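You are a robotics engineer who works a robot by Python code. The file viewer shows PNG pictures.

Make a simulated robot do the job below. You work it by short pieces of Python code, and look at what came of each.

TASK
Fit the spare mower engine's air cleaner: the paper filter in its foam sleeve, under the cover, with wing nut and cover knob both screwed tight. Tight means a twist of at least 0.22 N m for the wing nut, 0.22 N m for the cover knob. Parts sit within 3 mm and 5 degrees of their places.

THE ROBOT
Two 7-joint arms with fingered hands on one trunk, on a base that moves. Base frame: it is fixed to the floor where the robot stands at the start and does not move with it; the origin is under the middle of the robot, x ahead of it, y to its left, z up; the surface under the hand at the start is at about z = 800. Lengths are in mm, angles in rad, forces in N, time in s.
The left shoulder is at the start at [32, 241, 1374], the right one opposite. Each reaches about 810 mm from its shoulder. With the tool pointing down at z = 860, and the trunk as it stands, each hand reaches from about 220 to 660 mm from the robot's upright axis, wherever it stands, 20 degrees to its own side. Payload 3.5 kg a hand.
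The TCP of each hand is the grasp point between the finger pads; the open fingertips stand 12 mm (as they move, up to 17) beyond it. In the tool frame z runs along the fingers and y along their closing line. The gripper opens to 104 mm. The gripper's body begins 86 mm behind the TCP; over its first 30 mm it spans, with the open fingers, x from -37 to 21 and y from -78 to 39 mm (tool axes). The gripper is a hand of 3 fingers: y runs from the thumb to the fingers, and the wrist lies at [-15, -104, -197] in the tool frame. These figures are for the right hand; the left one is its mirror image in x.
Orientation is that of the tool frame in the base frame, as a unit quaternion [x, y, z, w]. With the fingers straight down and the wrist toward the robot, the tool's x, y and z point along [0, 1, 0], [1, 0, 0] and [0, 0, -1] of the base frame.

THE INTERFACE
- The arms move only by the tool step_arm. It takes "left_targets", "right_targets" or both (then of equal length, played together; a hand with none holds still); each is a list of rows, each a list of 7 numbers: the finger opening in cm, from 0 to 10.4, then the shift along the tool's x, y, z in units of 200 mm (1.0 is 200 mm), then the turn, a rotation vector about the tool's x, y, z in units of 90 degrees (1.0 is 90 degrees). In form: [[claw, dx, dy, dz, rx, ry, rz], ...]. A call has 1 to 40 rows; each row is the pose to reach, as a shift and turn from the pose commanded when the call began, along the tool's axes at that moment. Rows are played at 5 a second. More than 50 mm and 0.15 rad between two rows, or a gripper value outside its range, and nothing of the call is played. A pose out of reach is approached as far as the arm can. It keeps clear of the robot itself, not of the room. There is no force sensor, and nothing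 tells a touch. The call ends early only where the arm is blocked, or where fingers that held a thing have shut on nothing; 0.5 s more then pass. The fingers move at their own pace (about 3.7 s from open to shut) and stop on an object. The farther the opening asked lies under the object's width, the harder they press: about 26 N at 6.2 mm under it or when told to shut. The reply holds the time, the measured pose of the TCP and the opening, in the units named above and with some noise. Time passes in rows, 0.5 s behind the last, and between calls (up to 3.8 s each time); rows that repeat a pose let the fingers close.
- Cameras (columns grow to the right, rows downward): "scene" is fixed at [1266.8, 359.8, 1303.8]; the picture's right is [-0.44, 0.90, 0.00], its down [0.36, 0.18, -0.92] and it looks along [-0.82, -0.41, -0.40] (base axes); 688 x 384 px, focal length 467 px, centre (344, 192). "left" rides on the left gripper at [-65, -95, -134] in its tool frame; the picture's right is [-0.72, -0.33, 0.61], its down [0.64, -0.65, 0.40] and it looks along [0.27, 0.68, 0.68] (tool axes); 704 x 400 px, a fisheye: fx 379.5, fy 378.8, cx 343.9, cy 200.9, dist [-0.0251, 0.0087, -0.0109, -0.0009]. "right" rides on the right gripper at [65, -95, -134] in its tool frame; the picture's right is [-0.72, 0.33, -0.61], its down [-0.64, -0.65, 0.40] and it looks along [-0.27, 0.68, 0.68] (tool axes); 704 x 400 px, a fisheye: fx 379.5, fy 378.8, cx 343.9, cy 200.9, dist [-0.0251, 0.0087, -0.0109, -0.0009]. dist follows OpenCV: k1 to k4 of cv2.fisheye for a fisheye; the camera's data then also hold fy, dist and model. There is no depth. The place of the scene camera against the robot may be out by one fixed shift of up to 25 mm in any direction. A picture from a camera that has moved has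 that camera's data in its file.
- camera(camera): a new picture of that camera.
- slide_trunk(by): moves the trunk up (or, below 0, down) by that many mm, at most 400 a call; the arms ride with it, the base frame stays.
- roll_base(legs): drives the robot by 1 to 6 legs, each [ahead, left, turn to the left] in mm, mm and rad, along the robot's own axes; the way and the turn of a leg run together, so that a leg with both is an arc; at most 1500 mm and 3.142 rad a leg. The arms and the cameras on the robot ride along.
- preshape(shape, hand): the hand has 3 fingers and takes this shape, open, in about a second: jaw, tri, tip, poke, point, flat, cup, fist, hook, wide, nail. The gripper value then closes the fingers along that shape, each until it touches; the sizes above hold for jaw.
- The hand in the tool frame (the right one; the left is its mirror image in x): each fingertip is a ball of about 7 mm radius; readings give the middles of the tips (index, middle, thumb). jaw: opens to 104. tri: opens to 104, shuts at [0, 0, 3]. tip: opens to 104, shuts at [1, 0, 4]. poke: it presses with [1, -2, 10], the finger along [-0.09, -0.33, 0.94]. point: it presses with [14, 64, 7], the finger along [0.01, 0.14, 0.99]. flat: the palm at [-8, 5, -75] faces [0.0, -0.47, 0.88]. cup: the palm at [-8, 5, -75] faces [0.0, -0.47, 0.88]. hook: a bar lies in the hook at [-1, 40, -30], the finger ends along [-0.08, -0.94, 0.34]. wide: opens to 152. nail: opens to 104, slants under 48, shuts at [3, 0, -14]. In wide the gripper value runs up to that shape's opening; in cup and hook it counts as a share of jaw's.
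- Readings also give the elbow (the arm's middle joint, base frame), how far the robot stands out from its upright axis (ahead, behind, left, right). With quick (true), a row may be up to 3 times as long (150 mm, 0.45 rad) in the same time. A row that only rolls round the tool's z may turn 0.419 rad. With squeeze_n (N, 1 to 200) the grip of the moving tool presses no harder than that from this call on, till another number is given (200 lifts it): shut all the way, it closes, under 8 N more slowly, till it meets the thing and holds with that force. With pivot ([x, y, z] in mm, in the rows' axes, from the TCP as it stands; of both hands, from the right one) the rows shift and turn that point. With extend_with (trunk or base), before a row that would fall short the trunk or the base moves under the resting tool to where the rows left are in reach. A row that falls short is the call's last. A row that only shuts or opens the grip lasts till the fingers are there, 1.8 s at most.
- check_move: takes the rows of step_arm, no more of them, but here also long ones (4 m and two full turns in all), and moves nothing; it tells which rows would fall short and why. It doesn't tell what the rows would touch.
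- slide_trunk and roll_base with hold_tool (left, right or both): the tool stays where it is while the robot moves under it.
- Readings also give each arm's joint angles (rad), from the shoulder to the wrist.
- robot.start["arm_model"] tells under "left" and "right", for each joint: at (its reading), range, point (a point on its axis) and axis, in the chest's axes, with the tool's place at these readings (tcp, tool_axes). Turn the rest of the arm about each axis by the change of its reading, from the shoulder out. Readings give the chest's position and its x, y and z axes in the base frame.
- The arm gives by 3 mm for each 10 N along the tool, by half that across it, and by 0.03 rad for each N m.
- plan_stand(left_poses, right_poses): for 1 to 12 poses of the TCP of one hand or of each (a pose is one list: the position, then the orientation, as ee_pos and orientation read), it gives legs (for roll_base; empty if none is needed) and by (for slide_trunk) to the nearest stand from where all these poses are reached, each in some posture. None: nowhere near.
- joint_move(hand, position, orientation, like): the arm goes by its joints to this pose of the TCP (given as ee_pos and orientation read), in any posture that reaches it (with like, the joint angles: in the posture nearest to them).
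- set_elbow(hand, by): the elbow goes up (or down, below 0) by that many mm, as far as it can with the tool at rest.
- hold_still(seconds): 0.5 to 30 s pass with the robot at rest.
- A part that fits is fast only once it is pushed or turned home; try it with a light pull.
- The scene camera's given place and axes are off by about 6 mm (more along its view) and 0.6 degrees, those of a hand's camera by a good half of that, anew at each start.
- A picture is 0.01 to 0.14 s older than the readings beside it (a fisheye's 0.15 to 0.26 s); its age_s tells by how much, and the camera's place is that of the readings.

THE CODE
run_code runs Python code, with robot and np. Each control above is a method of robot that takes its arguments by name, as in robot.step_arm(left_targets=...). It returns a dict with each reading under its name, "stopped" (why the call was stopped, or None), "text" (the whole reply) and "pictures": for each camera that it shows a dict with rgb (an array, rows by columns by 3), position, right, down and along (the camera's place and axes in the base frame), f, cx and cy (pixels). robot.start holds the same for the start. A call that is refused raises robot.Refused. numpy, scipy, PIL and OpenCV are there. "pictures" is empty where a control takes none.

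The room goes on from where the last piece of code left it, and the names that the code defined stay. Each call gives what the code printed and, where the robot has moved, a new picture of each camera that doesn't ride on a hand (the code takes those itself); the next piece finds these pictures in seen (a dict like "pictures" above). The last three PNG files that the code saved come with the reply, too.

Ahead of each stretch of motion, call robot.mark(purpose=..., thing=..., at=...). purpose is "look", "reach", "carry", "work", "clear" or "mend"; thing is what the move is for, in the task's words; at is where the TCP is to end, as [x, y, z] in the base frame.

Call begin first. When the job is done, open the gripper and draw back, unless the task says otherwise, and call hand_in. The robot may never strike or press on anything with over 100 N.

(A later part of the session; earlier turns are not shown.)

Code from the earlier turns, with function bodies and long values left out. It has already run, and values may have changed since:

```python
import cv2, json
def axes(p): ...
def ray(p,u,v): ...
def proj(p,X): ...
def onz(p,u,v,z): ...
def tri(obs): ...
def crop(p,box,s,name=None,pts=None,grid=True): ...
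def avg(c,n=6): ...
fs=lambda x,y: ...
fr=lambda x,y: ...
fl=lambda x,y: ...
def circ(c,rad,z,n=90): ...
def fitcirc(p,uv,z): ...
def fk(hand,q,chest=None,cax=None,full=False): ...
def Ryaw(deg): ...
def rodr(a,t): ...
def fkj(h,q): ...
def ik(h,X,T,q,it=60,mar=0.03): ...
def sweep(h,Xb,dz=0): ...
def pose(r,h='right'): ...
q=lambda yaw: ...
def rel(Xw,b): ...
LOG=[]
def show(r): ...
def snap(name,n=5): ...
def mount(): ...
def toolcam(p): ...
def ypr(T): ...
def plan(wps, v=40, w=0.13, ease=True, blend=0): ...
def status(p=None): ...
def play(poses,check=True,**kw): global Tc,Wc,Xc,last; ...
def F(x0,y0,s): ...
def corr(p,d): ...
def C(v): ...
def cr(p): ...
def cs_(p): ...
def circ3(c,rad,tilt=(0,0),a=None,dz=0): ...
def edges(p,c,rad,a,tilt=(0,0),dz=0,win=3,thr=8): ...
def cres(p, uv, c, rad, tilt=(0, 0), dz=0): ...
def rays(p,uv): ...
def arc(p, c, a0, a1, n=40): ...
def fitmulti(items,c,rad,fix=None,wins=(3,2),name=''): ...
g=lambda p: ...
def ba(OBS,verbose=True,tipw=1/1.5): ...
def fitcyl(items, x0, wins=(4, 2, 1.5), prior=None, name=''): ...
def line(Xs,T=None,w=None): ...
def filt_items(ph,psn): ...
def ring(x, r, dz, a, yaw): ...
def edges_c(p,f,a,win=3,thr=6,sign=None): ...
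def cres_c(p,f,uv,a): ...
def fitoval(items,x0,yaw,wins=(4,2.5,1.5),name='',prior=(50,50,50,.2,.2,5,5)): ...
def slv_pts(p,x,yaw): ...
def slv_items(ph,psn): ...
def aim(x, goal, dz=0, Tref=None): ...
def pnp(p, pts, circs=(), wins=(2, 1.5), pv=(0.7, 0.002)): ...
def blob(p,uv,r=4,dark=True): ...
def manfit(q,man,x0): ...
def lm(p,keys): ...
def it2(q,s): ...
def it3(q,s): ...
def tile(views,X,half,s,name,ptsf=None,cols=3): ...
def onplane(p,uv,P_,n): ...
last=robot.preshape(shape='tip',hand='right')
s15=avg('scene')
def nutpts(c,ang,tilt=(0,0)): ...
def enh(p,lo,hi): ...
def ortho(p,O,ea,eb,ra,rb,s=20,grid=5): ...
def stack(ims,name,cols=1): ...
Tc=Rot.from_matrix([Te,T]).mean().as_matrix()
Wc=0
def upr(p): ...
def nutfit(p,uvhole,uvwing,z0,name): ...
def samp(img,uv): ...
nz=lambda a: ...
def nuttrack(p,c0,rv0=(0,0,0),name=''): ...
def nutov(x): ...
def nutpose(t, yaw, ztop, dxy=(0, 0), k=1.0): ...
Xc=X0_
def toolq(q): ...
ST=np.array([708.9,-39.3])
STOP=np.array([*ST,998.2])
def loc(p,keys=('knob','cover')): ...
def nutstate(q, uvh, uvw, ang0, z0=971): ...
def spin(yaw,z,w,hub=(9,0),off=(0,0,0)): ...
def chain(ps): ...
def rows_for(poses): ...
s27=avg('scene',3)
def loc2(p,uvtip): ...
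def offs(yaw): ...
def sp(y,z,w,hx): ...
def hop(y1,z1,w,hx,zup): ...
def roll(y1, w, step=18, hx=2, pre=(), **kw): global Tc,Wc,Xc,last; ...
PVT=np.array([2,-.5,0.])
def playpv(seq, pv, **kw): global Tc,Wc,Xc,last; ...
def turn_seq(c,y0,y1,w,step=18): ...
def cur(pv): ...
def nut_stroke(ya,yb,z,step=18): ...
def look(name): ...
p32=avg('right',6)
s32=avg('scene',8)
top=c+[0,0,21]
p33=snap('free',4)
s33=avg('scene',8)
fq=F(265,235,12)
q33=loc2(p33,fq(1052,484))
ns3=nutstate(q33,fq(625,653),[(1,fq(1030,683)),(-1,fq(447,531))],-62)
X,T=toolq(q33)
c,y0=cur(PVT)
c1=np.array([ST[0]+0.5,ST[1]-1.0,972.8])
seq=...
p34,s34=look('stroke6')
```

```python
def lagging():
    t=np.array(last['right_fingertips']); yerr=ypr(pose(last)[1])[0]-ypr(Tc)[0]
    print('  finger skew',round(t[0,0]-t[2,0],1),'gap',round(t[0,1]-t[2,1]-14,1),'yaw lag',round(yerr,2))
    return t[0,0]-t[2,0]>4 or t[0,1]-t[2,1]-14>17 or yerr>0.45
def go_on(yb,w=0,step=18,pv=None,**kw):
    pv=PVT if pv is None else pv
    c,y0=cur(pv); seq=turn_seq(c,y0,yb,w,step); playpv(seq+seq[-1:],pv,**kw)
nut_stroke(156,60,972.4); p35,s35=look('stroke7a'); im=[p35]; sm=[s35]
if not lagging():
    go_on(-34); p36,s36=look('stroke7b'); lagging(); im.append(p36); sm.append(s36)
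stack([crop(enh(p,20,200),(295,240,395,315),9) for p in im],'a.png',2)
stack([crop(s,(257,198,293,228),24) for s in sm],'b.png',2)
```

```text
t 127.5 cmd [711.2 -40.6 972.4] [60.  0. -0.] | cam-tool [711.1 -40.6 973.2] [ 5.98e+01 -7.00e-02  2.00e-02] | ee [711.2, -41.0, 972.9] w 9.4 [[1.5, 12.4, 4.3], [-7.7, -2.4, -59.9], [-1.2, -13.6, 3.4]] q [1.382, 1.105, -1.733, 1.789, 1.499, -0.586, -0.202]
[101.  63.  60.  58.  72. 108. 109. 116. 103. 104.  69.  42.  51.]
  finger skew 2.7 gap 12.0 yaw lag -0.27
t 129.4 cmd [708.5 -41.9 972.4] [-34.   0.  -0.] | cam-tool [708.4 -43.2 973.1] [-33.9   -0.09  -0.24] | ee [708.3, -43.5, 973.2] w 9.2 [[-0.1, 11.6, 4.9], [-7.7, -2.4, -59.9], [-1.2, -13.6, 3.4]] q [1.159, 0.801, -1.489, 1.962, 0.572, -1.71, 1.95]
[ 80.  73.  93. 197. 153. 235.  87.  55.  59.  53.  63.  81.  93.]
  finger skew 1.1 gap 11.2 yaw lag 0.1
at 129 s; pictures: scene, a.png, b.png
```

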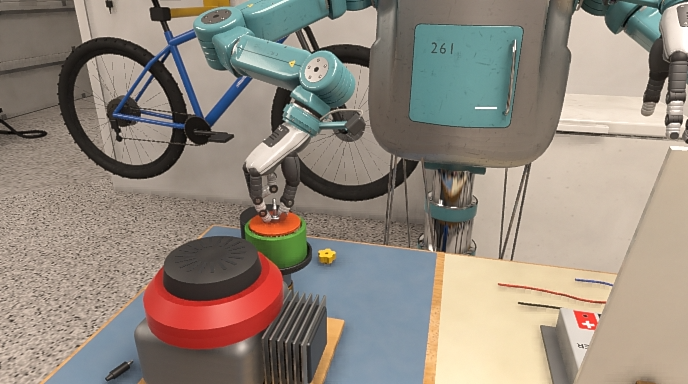

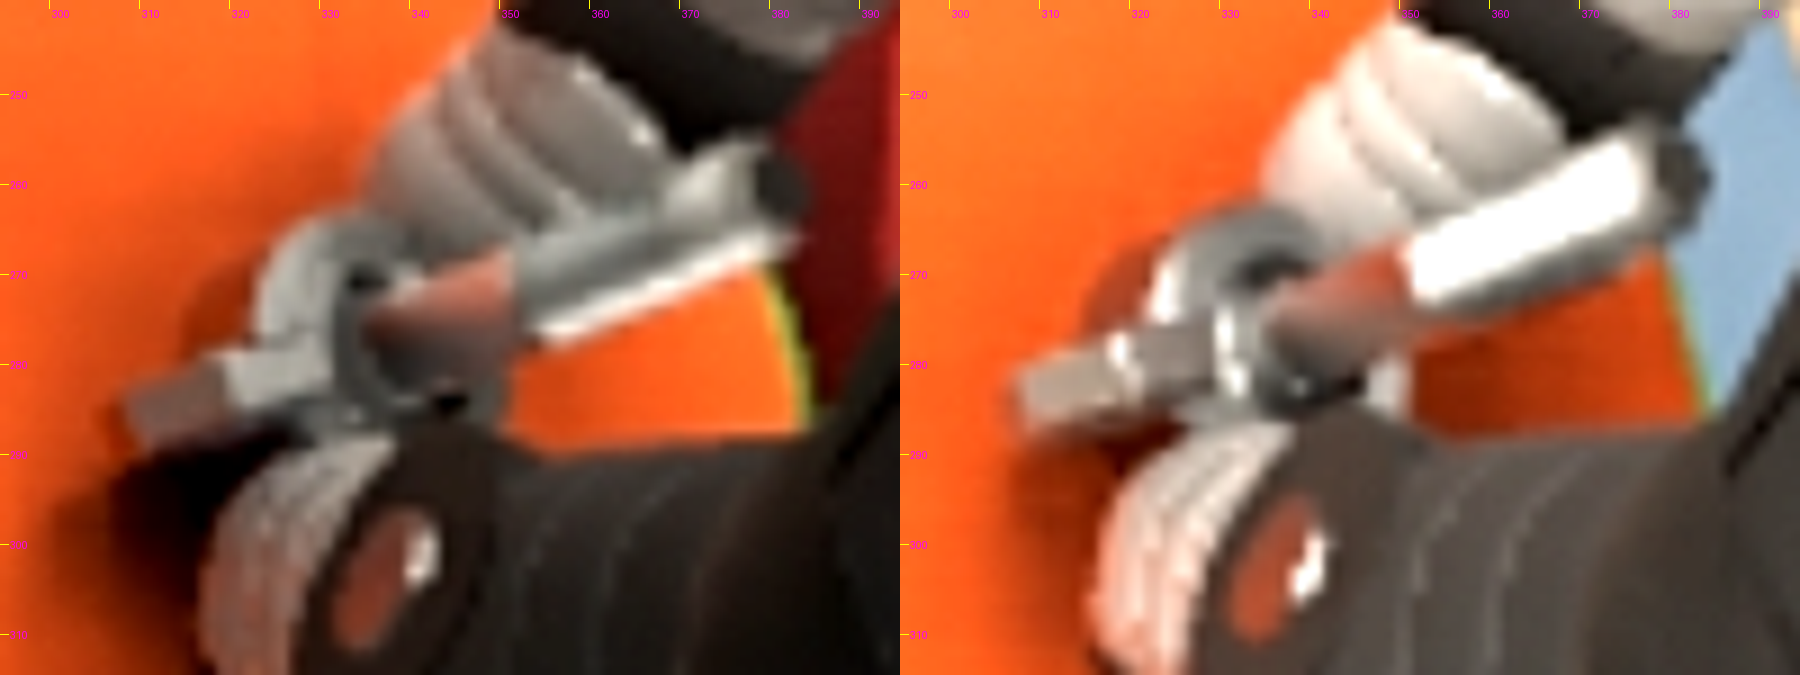

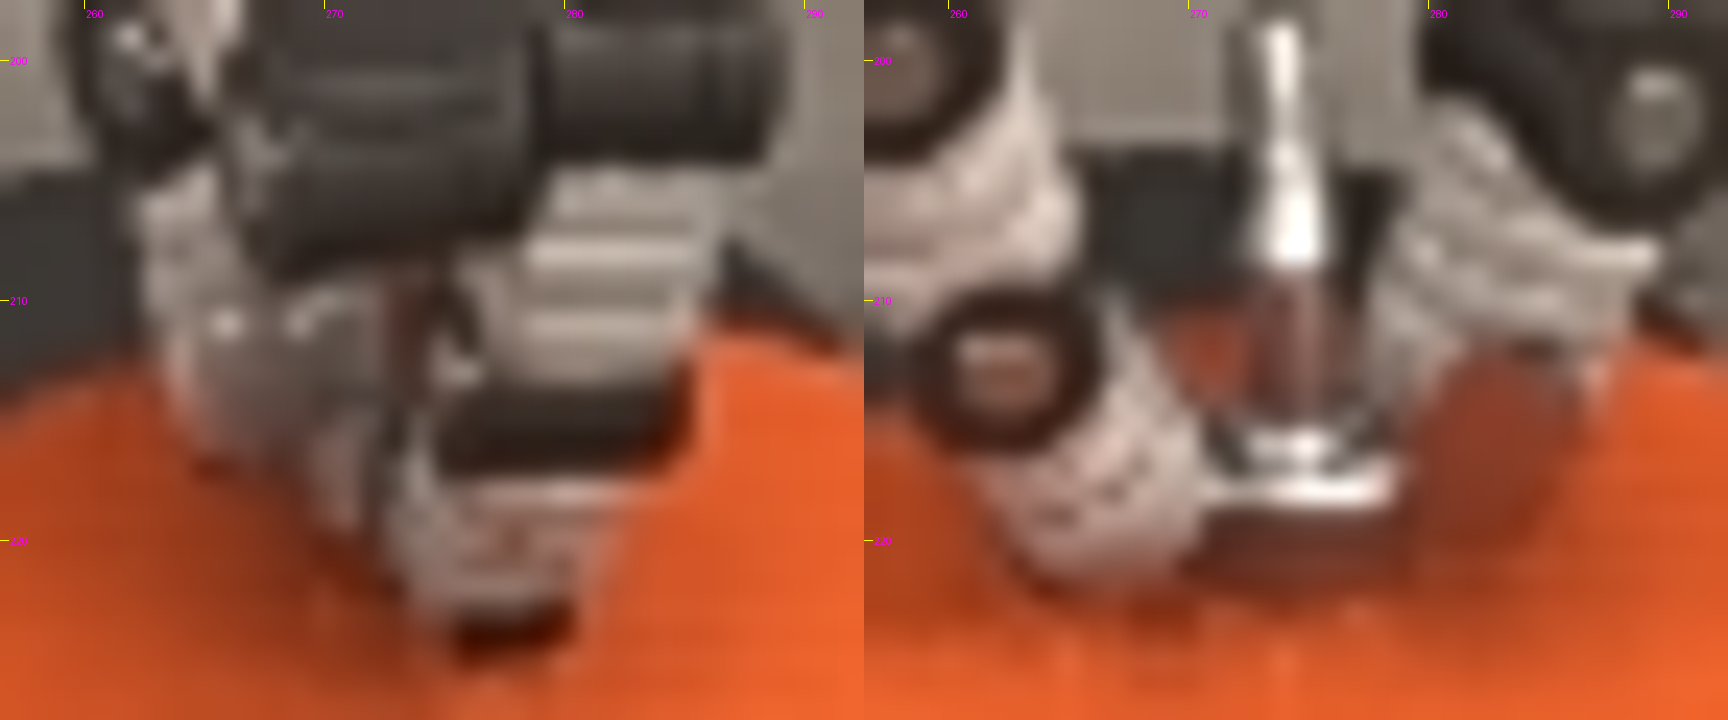

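```python
def nut_stroke2(ya,yb,z,w=16,step=16,**kw):
    c,y0=cur(PVT); c1=np.array([ST[0]+0.4,ST[1]-0.8,z]); top=c1+[0,0,20]
    seq=([(c,y0,21)] if Wc==0 else [])+[(c+(top-c)*f,y0+8*(i+1),21 if Wc==0 else w) for i,f in enumerate((.3,.7,1) if Wc==0 else (0,.2,.6,1))]
    yy=seq[-1][1]; n=int(np.ceil((ya-8-yy)/22)); seq+=[(top,y,w) for y in np.linspace(yy,ya-8,n+1)[1:]]
    seq+=[(top+(c1-top)*f,ya,w) for f in (.15,.5,.85,1)]+turn_seq(c1,ya,yb,w,step)
    playpv(seq+seq[-1:],PVT,**kw)
def lagging(gap=19):
    t=np.array(last['right_fingertips']); yerr=ypr(pose(last)[1])[0]-ypr(Tc)[0]
    print('  finger skew',round(t[0,0]-t[2,0],1),'gap',round(t[0,1]-t[2,1]-14,1),'yaw lag',round(yerr,2))
    return t[0,0]-t[2,0]>3.3 or t[0,1]-t[2,1]-14>gap or yerr>0.4
PVT=np.array([1.5,-.5,0])
nut_stroke2(156,95,972.4,squeeze_n=30); p_,s_=look('stroke8'); im=[p_]; sm=[s_]
for yb in (50,5,-36):
    if lagging(): break
    go_on(yb,16,16); p_,s_=look('stroke8'); im.append(p_); sm.append(s_)
else: lagging()
stack([crop(enh(p,20,200),(295,240,395,315),8) for p in im],'a.png',2)
stack([crop(s,(257,198,293,228),16) for s in sm],'b.png',2)
```

```text
t 135.3 cmd [710.8 -39.5 972.4] [95.  0. -0.] | cam-tool [709.7 -39.5 972.3] [ 9.501e+01  4.000e-02 -0.000e+00] | ee [708.8, -39.5, 973.5] w 15.4 [[0.1, 14.2, 4.8], [-9.1, -4.5, -47.0], [-0.3, -17.2, 3.4]] q [1.323, 0.965, -1.6, 1.477, 2.051, -0.955, -1.213]
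[ 62.  49.  69. 153. 130. 223.  81.  46.  50.  47.  49.  59.  73.]
  finger skew 0.4 gap 17.4 yaw lag -0.07
t 136.5 cmd [710.8 -40.7 972.4] [50.  0. -0.] | cam-tool [710.3 -40.  971.8] [50.02  0.11 -0.28] | ee [709.8, -41.1, 973.5] w 17.4 [[0.1, 14.2, 4.8], [-9.4, -3.0, -47.3], [-0.1, -15.9, 3.0]] q [1.421, 1.115, -1.792, 1.866, 1.215, -0.576, 0.215]
[99. 87. 62. 50. 39. 32. 61. 99. 96. 88. 92. 51. 25.]
  finger skew 0.2 gap 16.1 yaw lag 0.01
t 137.9 cmd [709.9 -41.6 972.4] [ 5.  0. -0.] | cam-tool [709.  -41.8 972.2] [ 5.1  -0.25  0.21] | ee [708.5, -41.1, 972.0] w 15.2 [[0.1, 14.2, 4.8], [-9.4, -3.0, -47.3], [-0.1, -15.9, 3.0]] q [1.223, 1.031, -1.597, 2.059, 0.548, -1.154, 1.396]
[ 72.  64.  85. 193. 176. 213. 144.  78.  62.  49.  56.  85.  90.]
  finger skew 0.2 gap 16.1 yaw lag 0.11
t 139.0 cmd [708.8 -41.6 972.4] [-36.   0.  -0.] | cam-tool [708.5 -40.5 973.1] [-35.77  -0.18   0.19] | ee [708.5, -41.1, 972.0] w 15.4 [[0.1, 14.2, 4.8], [-9.4, -3.0, -47.3], [-0.1, -15.9, 3.0]] q [1.194, 0.792, -1.525, 1.953, 0.602, -1.714, 1.998]
[ 82.  73.  93. 200. 181. 210. 161.  67.  56.  54.  61.  97.  99.]
  finger skew 0.2 gap 16.1 yaw lag 0.0
at 139 s; pictures: scene, a.png, b.png
```

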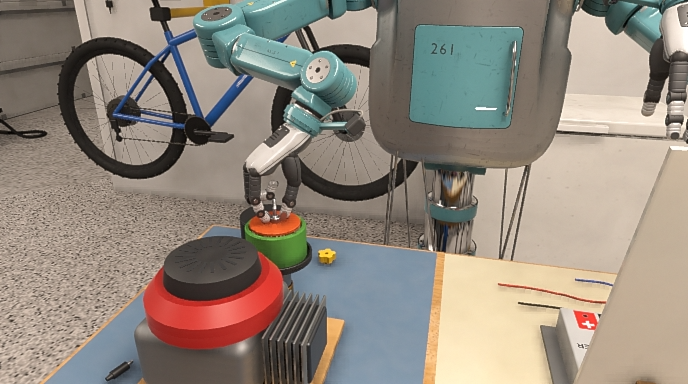

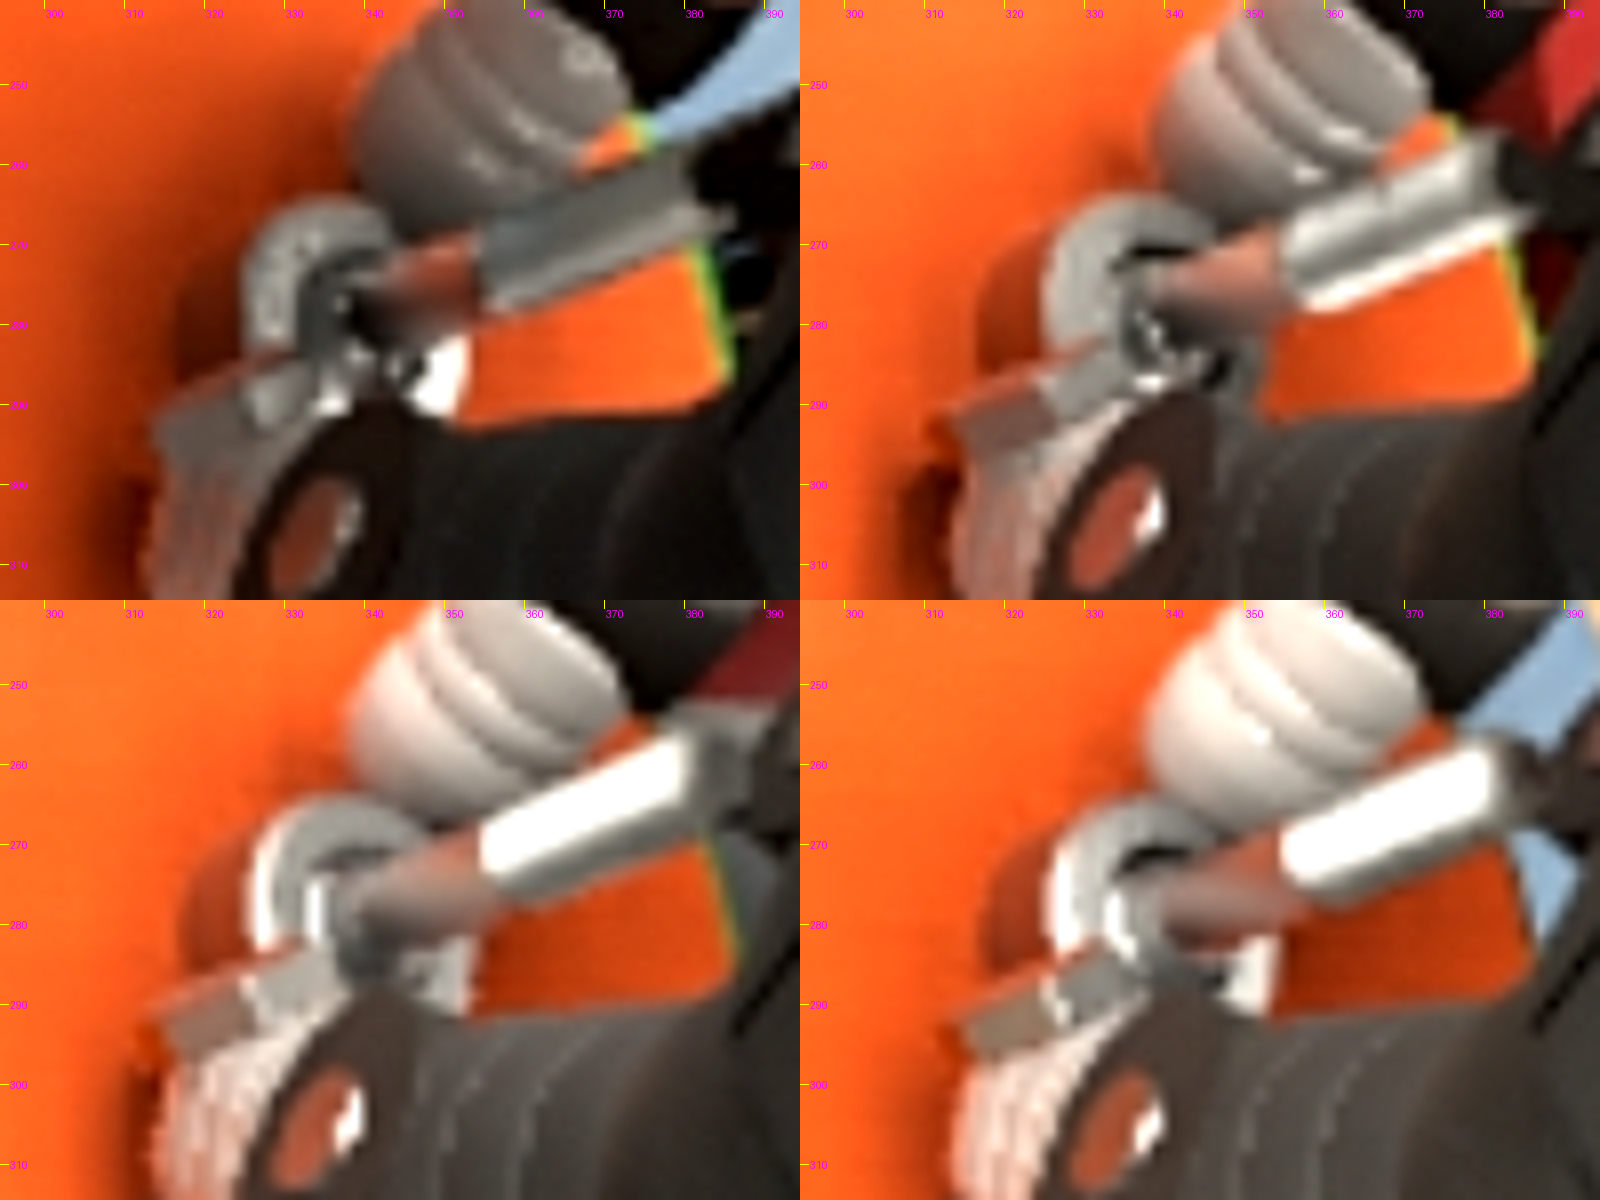

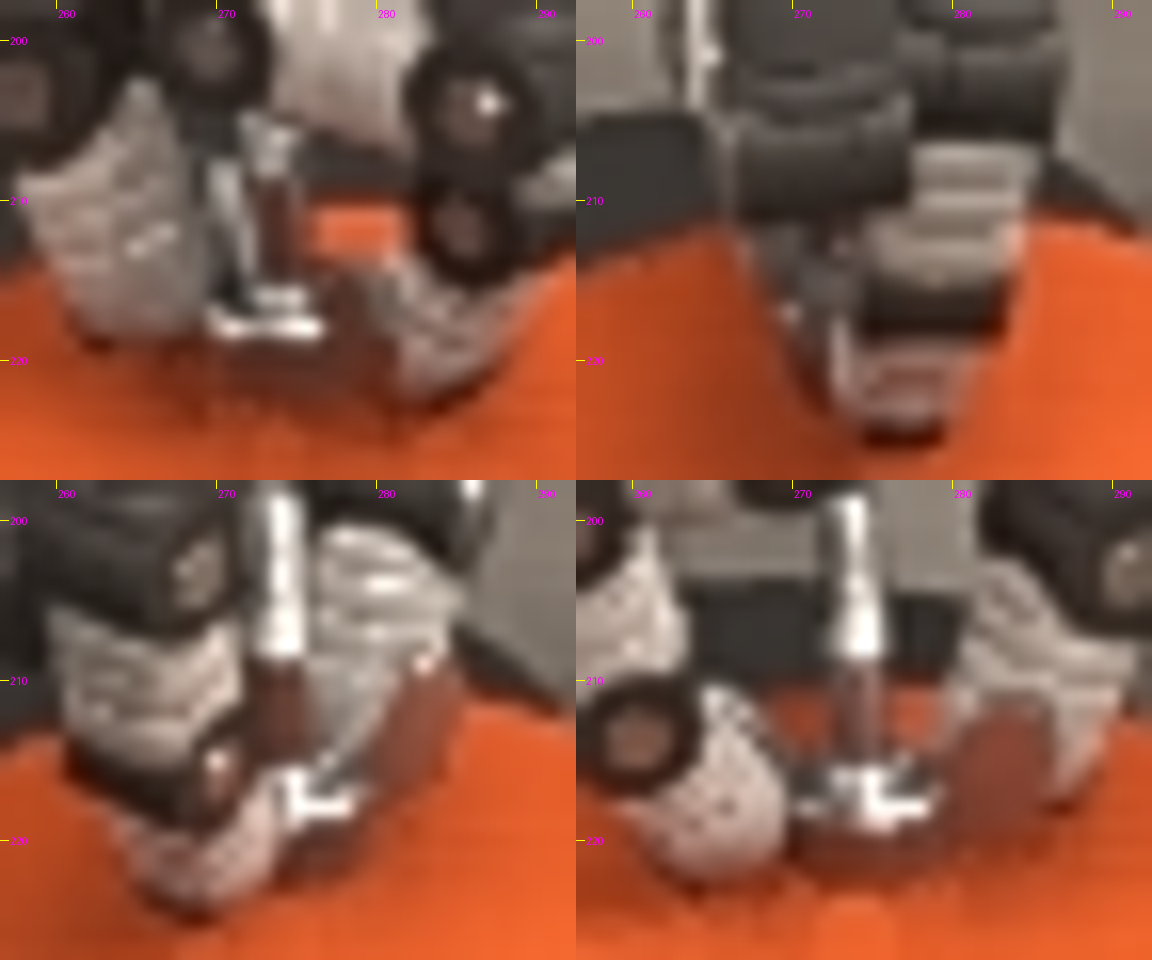

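```python
nut_stroke2(158,100,972.4); p_,s_=look('stroke9'); im=[p_]; sm=[s_]
for yb in (55,10,-36):
    if lagging(18): break
    go_on(yb,16,16); p_,s_=look('stroke9'); im.append(p_); sm.append(s_)
else: lagging()
stack([crop(enh(p,20,200),(295,240,395,315),8) for p in im],'a.png',2)
stack([crop(s,(257,198,293,228),16) for s in sm],'b.png',2)
```

```text
t 143.9 cmd [710.7 -39.3 972.4] [100.   0.  -0.] | cam-tool [711.8 -39.6 973.8] [99.9   0.17 -0.19] | ee [709.2, -38.8, 972.5] w 18.0 [[0.1, 14.2, 4.8], [-9.4, -3.0, -47.3], [-0.1, -15.9, 3.0]] q [1.292, 0.937, -1.539, 1.431, 2.044, -1.044, -1.29]
[ 66.  56.  72. 151. 121. 146. 145.  61.  48.  47.  44.  82.  80.]
  finger skew 0.2 gap 16.1 yaw lag -0.13
t 145.4 cmd [710.8 -40.6 972.4] [55.  0. -0.] | cam-tool [710.4 -40.4 972. ] [5.521e+01 4.000e-02 2.000e-01] | ee [709.2, -39.2, 972.3] w 15.2 [[1.5, 13.4, 4.0], [-8.7, -2.5, -56.2], [-1.8, -15.8, 2.4]] q [1.354, 1.117, -1.707, 1.827, 1.36, -0.586, -0.016]
[82. 82. 66. 60. 80. 86. 99. 90. 70. 70. 51. 46. 52.]
  finger skew 3.3 gap 15.2 yaw lag 0.2
t 146.7 cmd [710.1 -41.5 972.4] [10.  0. -0.] | cam-tool [710.3 -39.  972.5] [10.51 -0.21  0.53] | ee [709.6, -39.0, 972.7] w 13.5 [[2.2, 14.2, 4.1], [-9.2, -3.5, -48.0], [-7.3, -16.2, 2.8]] q [1.196, 1.051, -1.566, 2.046, 0.569, -1.073, 1.286]
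[ 59.  73. 132.  94. 115. 111. 119. 145. 151. 137. 117.  87.  77.]
  finger skew 9.5 gap 16.4 yaw lag 0.46
at 147 s; pictures: scene, a.png, b.png
```

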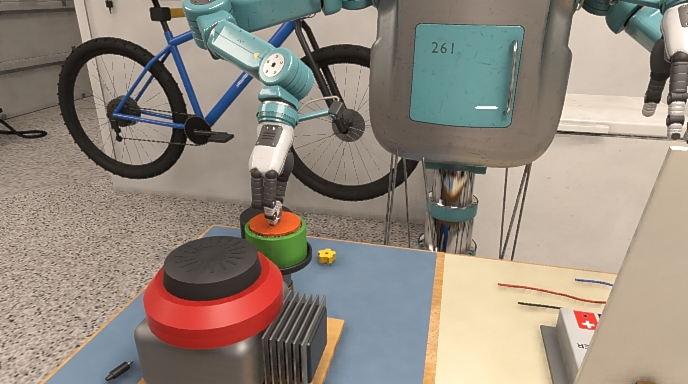

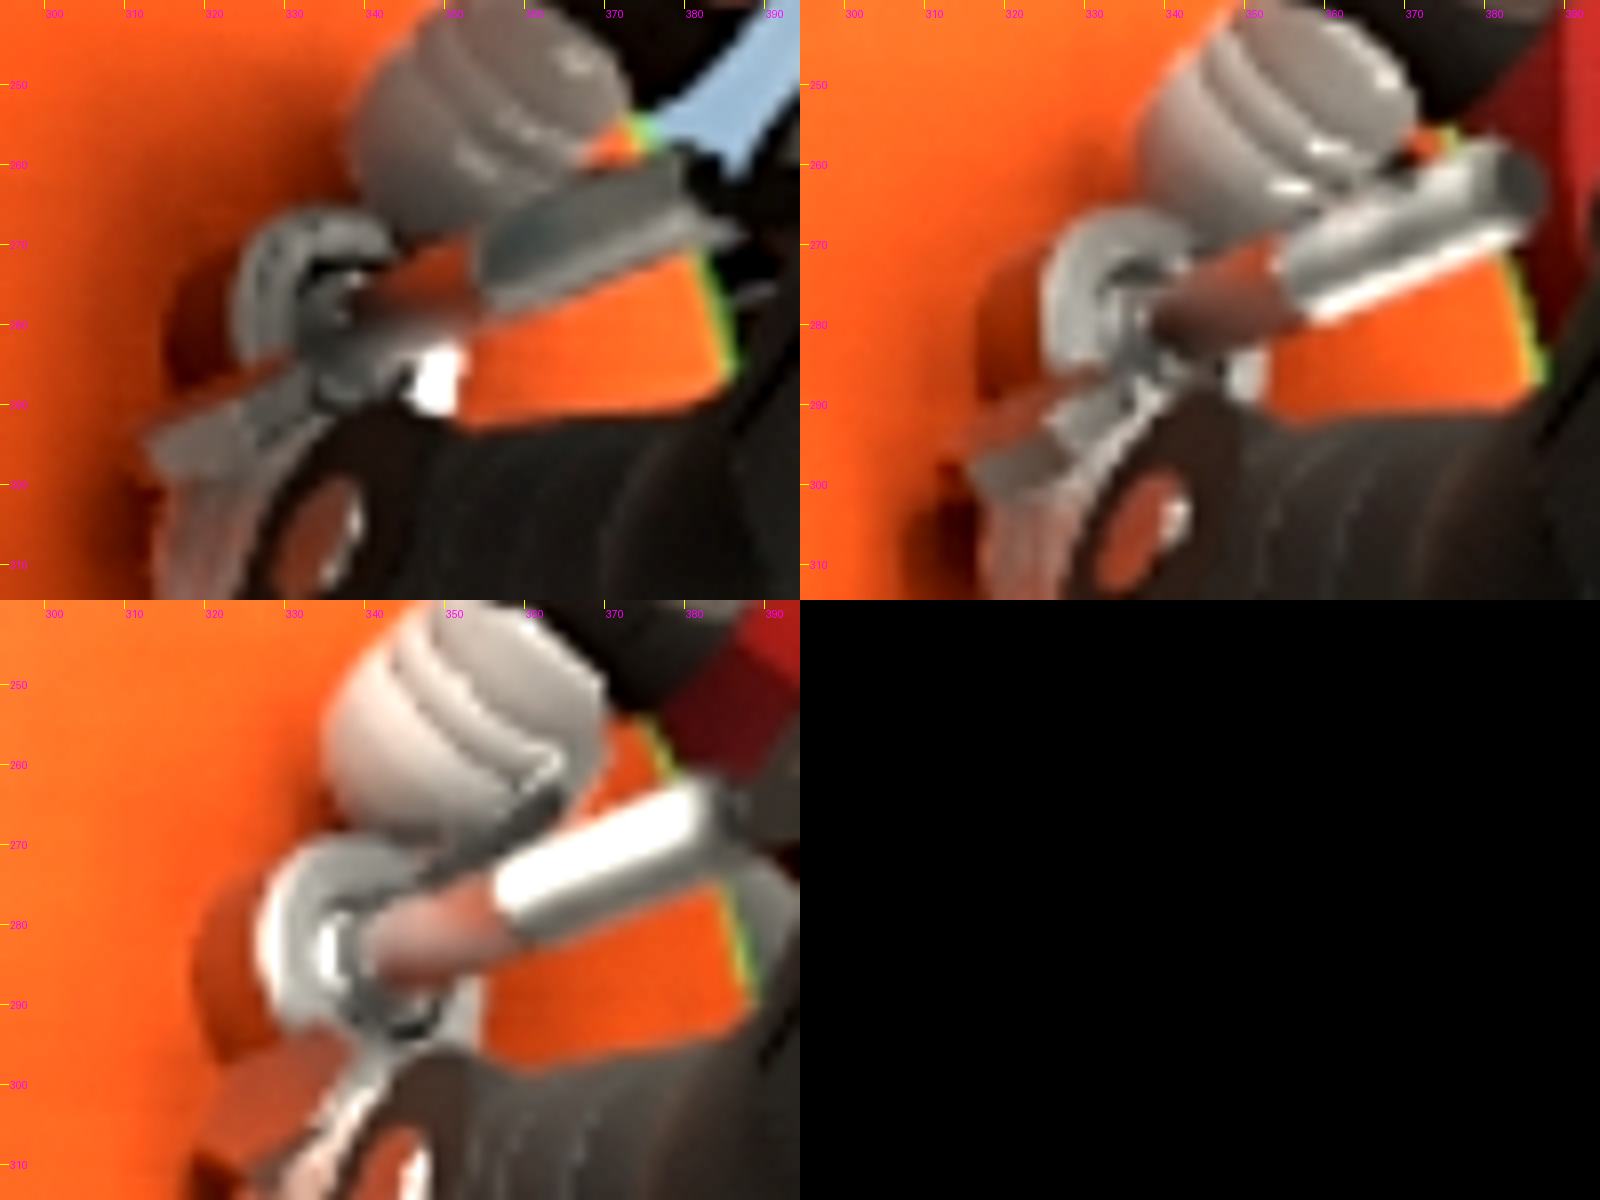

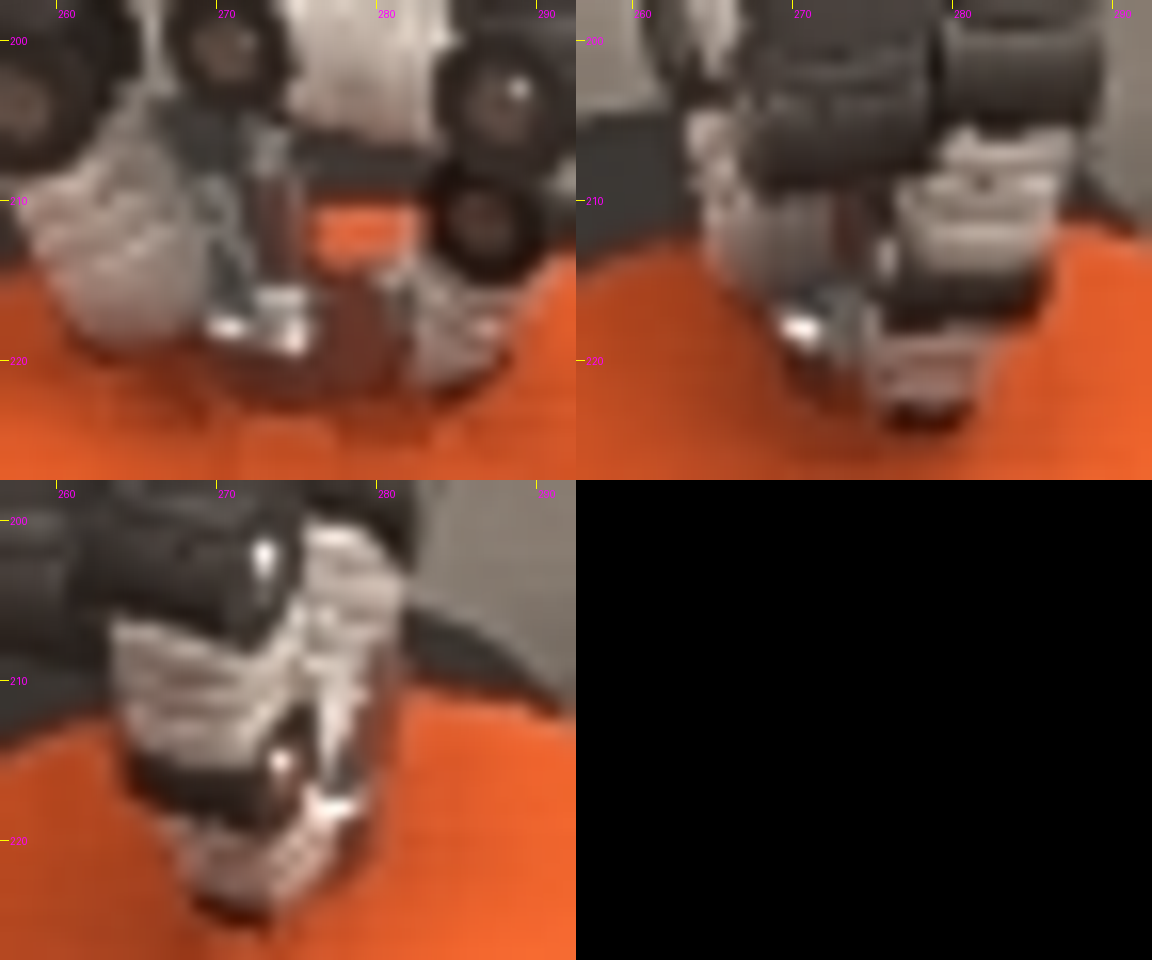

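```python
pA,pB,pC=im
f8=F(295,240,8)
def relpose(p0,p1,q0=None):
    # refine p1's camera against p0 using tracked background points (rotation + translation, depths free)
    g0,g1=[cv2.cvtColor(p['rgb'],cv2.COLOR_RGB2GRAY) for p in(p0,p1)]
    a,b=cr(p0),cr(p1)
    m=np.full(g0.shape,255,np.uint8); cv2.fillPoly(m,[np.array([(300,200),(380,150),(450,110),(704,170),(704,400),(300,400)])],0)
    k=cv2.goodFeaturesToTrack(g0,600,.005,5,mask=m)
    k1,ok,err=cv2.calcOpticalFlowPyrLK(g0,g1,k,None,winSize=(13,13),maxLevel=3); kb,ok2,_=cv2.calcOpticalFlowPyrLK(g1,g0,k1,None,winSize=(13,13),maxLevel=3)
    good=(ok[:,0]>0)&(ok2[:,0]>0)&(np.linalg.norm(kb-k,axis=2)[:,0]<.2); d0=rays(a,k[good,0].astype(float)); d1=rays(b,k1[good,0].astype(float))
    return k[good,0],d0,d1,b['position']-a['position']
for nm,p_,tip,wing in (('A',pA,(705,182),(272,418)),('B',pB,(716,183),(281,424)),('C',pC,(727,212),None)):
    q_=loc2(p_,f8(*tip)); X,T=toolq(q_); print(nm,X.round(1),ypr(T),T.T@(np.array([*ST,967])-X))
    if wing: nutstate(q_,None,[(-1,f8(*wing))],ypr(T)[0]-28,967)
pC=avg('right',4)
crop(enh(pC,10,230),(295,230,405,335),12,'a.png'); crop(pC,(0,0,704,400),2,'b.png')
```

```text
pnp [-1.96 -0.15 -1.15] [ 0.06 -0.03 -0.  ] [[-0.1, -0.0]] [-0.1]
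A [709.7 -39.6 972.6] [99.95  0.2  -0.17] [0.67485677 0.48703653 5.62402269]
nut [708.9 -39.3 965.6] dir,pitch [74.7 -0. ] [ 0. -0.  0.  0. -0.]
pnp [-0.76  0.67 -0.39] [ 0.06 -0.04  0.02] [[-0.0, 0.0]] [0.02]
B [709.5 -39.6 971.6] [55.24  0.08  0.25] [ 0.65548387 -0.1399407   4.60554004]
nut [708.9 -39.3 965.5] dir,pitch [30.5 -0. ] [ 0. -0.  0.  0. -0.]
pnp [-0.4   0.58 -0.69] [-0.02 -0.05 -0.01] [[-0.0, -0.0]] [0.1]
C [709.9 -38.3 971.7] [10.52 -0.16  0.54] [-0.83123606 -1.13567762  4.70994475]
at 147 s; pictures: a.png, b.png
```

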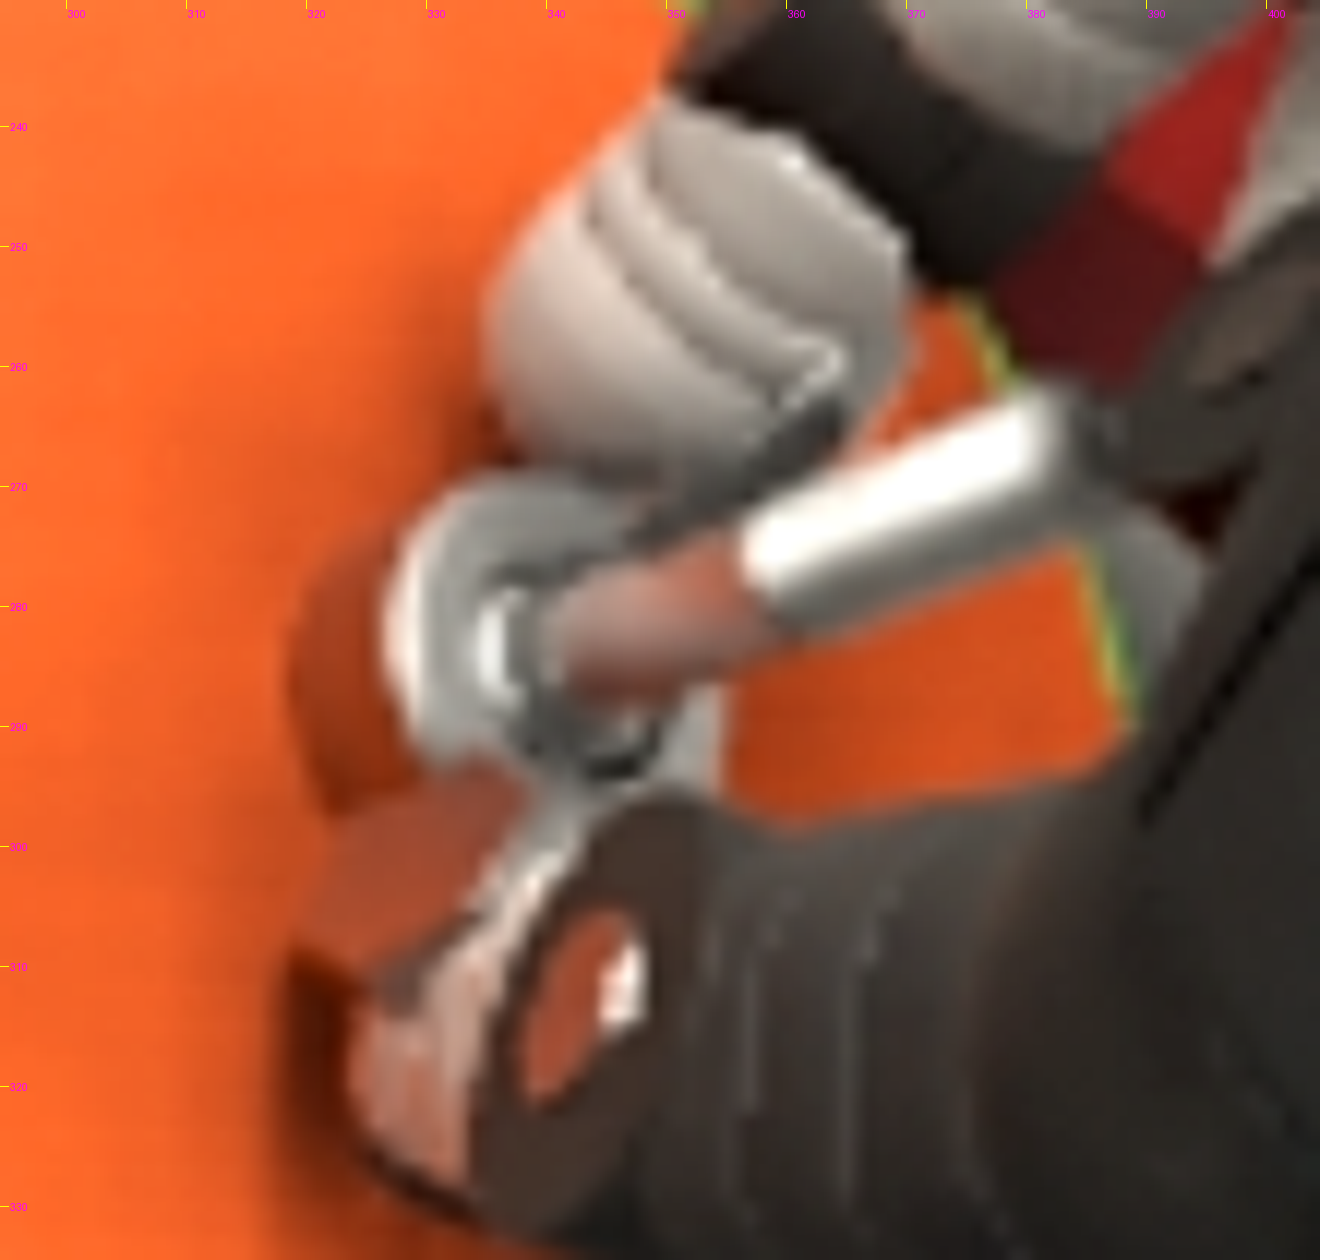

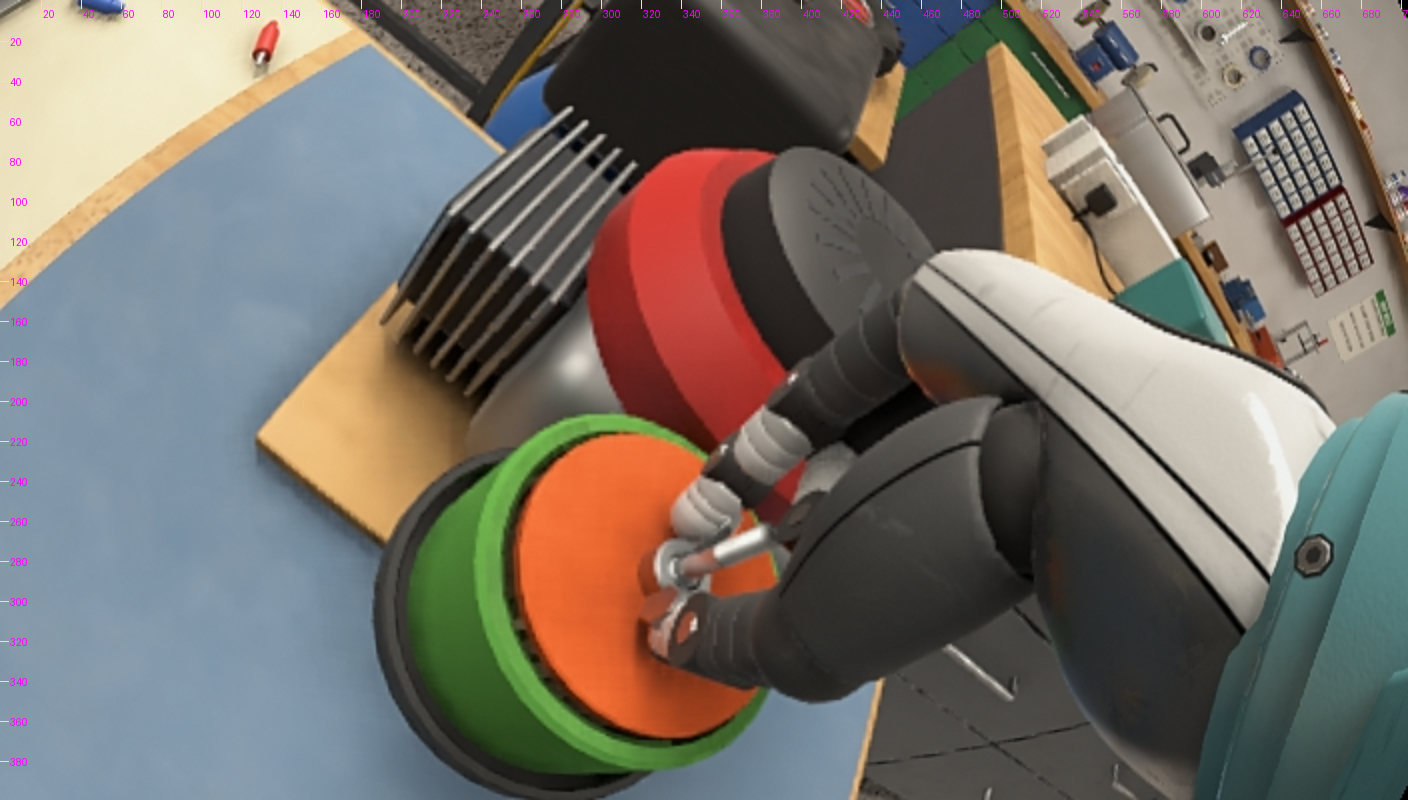

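```python
fC=F(295,230,12)
qC=loc2(pC,fC(1090,438))
nsC=nutstate(qC,fC(560,655),[(1,fC(805,385)),(-1,fC(505,890))],0,966.5)
stack([ortho(enh(qC,10,230),np.array([*ST,976.]),np.array([1.,0,0]),np.array([0,1.,0]),(-28,28),(-25,25),16),ortho(enh(loc2(pB,f8(716,183)),10,230),np.array([*ST,976.]),np.array([1.,0,0]),np.array([0,1.,0]),(-28,28),(-25,25),16)],'a.png',2)
for n,r_,p_ in LOG[-16:]:
    print(n,ypr(pose(r_)[1]),ypr(toolcam(p_)[1]))
```

```text
pnp [-0.39  0.58 -0.67] [-0.02 -0.05 -0.01] [[-0.0, -0.0]] [0.07]
nut [709.2 -39.6 964.5] dir,pitch [2.3 1.1] [ 2.6 -2.3  0.5 -0.4  0.7 -0.7  0.2 -5.2  3.9]
pnp [-0.76  0.67 -0.39] [ 0.06 -0.04  0.02] [[-0.0, 0.0]] [0.02]
back1 [116.02   0.    -0.  ] [ 1.1595e+02 -1.1000e-01  6.0000e-02]
stroke2 [-32.1    0.17   0.3 ] [-31.99   0.05   0.28]
stroke3 [-31.85   0.21   0.14] [-3.178e+01  1.300e-01  1.000e-02]
stroke4 [-32.2   -0.35   0.32] [-32.15  -0.27   0.31]
stroke5 [-3.185e+01 -2.600e-01  1.000e-02] [-31.86  -0.43   0.08]
free [-0.   -0.08 -0.08] [-0.02  0.06 -0.1 ]
stroke6 [-33.95  -0.2    0.11] [-34.    -0.35   0.08]
stroke7a [ 5.973e+01 -1.100e-01 -3.000e-02] [ 5.98e+01 -7.00e-02  2.00e-02]
stroke7b [-33.9   -0.11  -0.2 ] [-33.9   -0.09  -0.24]
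stroke8 [94.93  0.    0.11] [ 9.501e+01  4.000e-02 -0.000e+00]
stroke8 [50.01  0.08 -0.22] [50.02  0.11 -0.28]
stroke8 [ 5.11 -0.32  0.18] [ 5.1  -0.25  0.21]
stroke8 [-36.   -0.2   0.1] [-35.77  -0.18   0.19]
stroke9 [99.87  0.1  -0.12] [99.9   0.17 -0.19]
stroke9 [55.2  -0.07  0.22] [5.521e+01 4.000e-02 2.000e-01]
stroke9 [10.46 -0.21  0.43] [10.51 -0.21  0.53]
at 147 s; pictures: a.png
```

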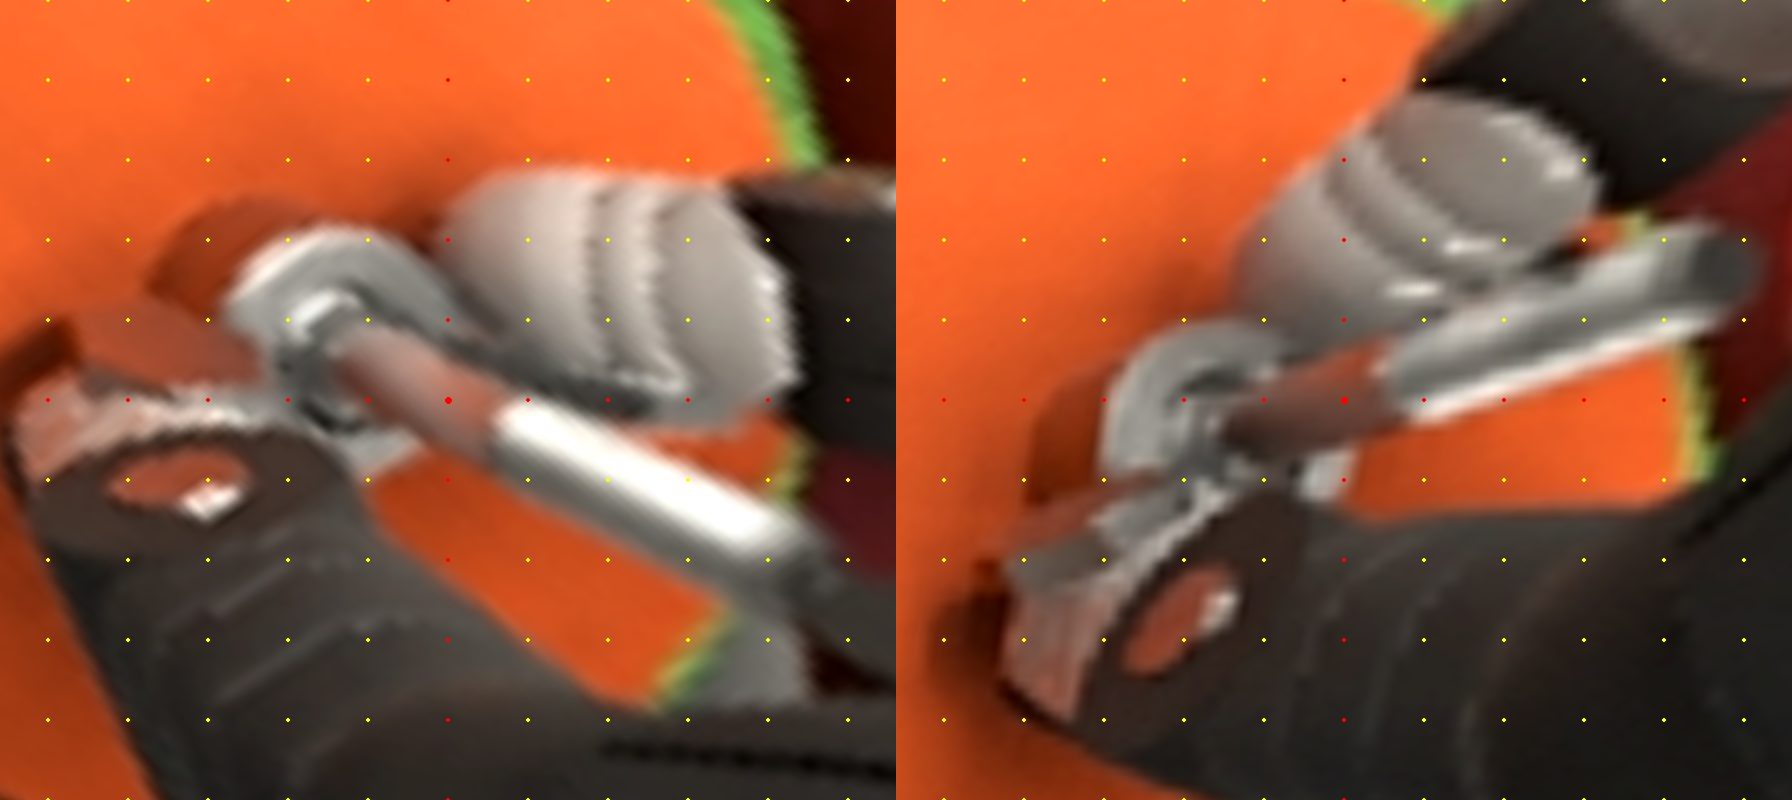

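```python
c,y0=cur(PVT)
seq=[(c+Ryaw(y)@[-1.5*f,0,0],y,16) for f,y in ((.3,6),(.6,0),(.9,-6),(1,-12),(1,-15),(1,-15))]
playpv(seq,PVT)
pD,sD=look('snug'); lagging()
crop(enh(pD,10,230),(295,230,405,335),12,'a.png',pts=proj(cr(pD),STOP))
stack([crop(s,(257,198,293,228),24) for s in(sm[-1],sD)],'b.png',2)
```

```text
t 147.9 cmd [709.  -43.1 972.4] [-15.   0.  -0.] | cam-tool [710.2 -38.2 973.7] [-14.03  -0.55   0.31] | ee [710.9, -38.7, 973.7] w 13.7 [[2.4, 12.9, 4.4], [-8.9, -5.0, -48.1], [-9.9, -16.6, 2.4]] q [1.145, 0.918, -1.497, 2.037, 0.51, -1.454, 1.67]
[ 74.  74.  89. 200. 208. 201. 233. 110.  67.  53.  39.  94.  87.]
  finger skew 12.3 gap 15.5 yaw lag 0.94
at 148 s; pictures: scene, a.png, b.png
```

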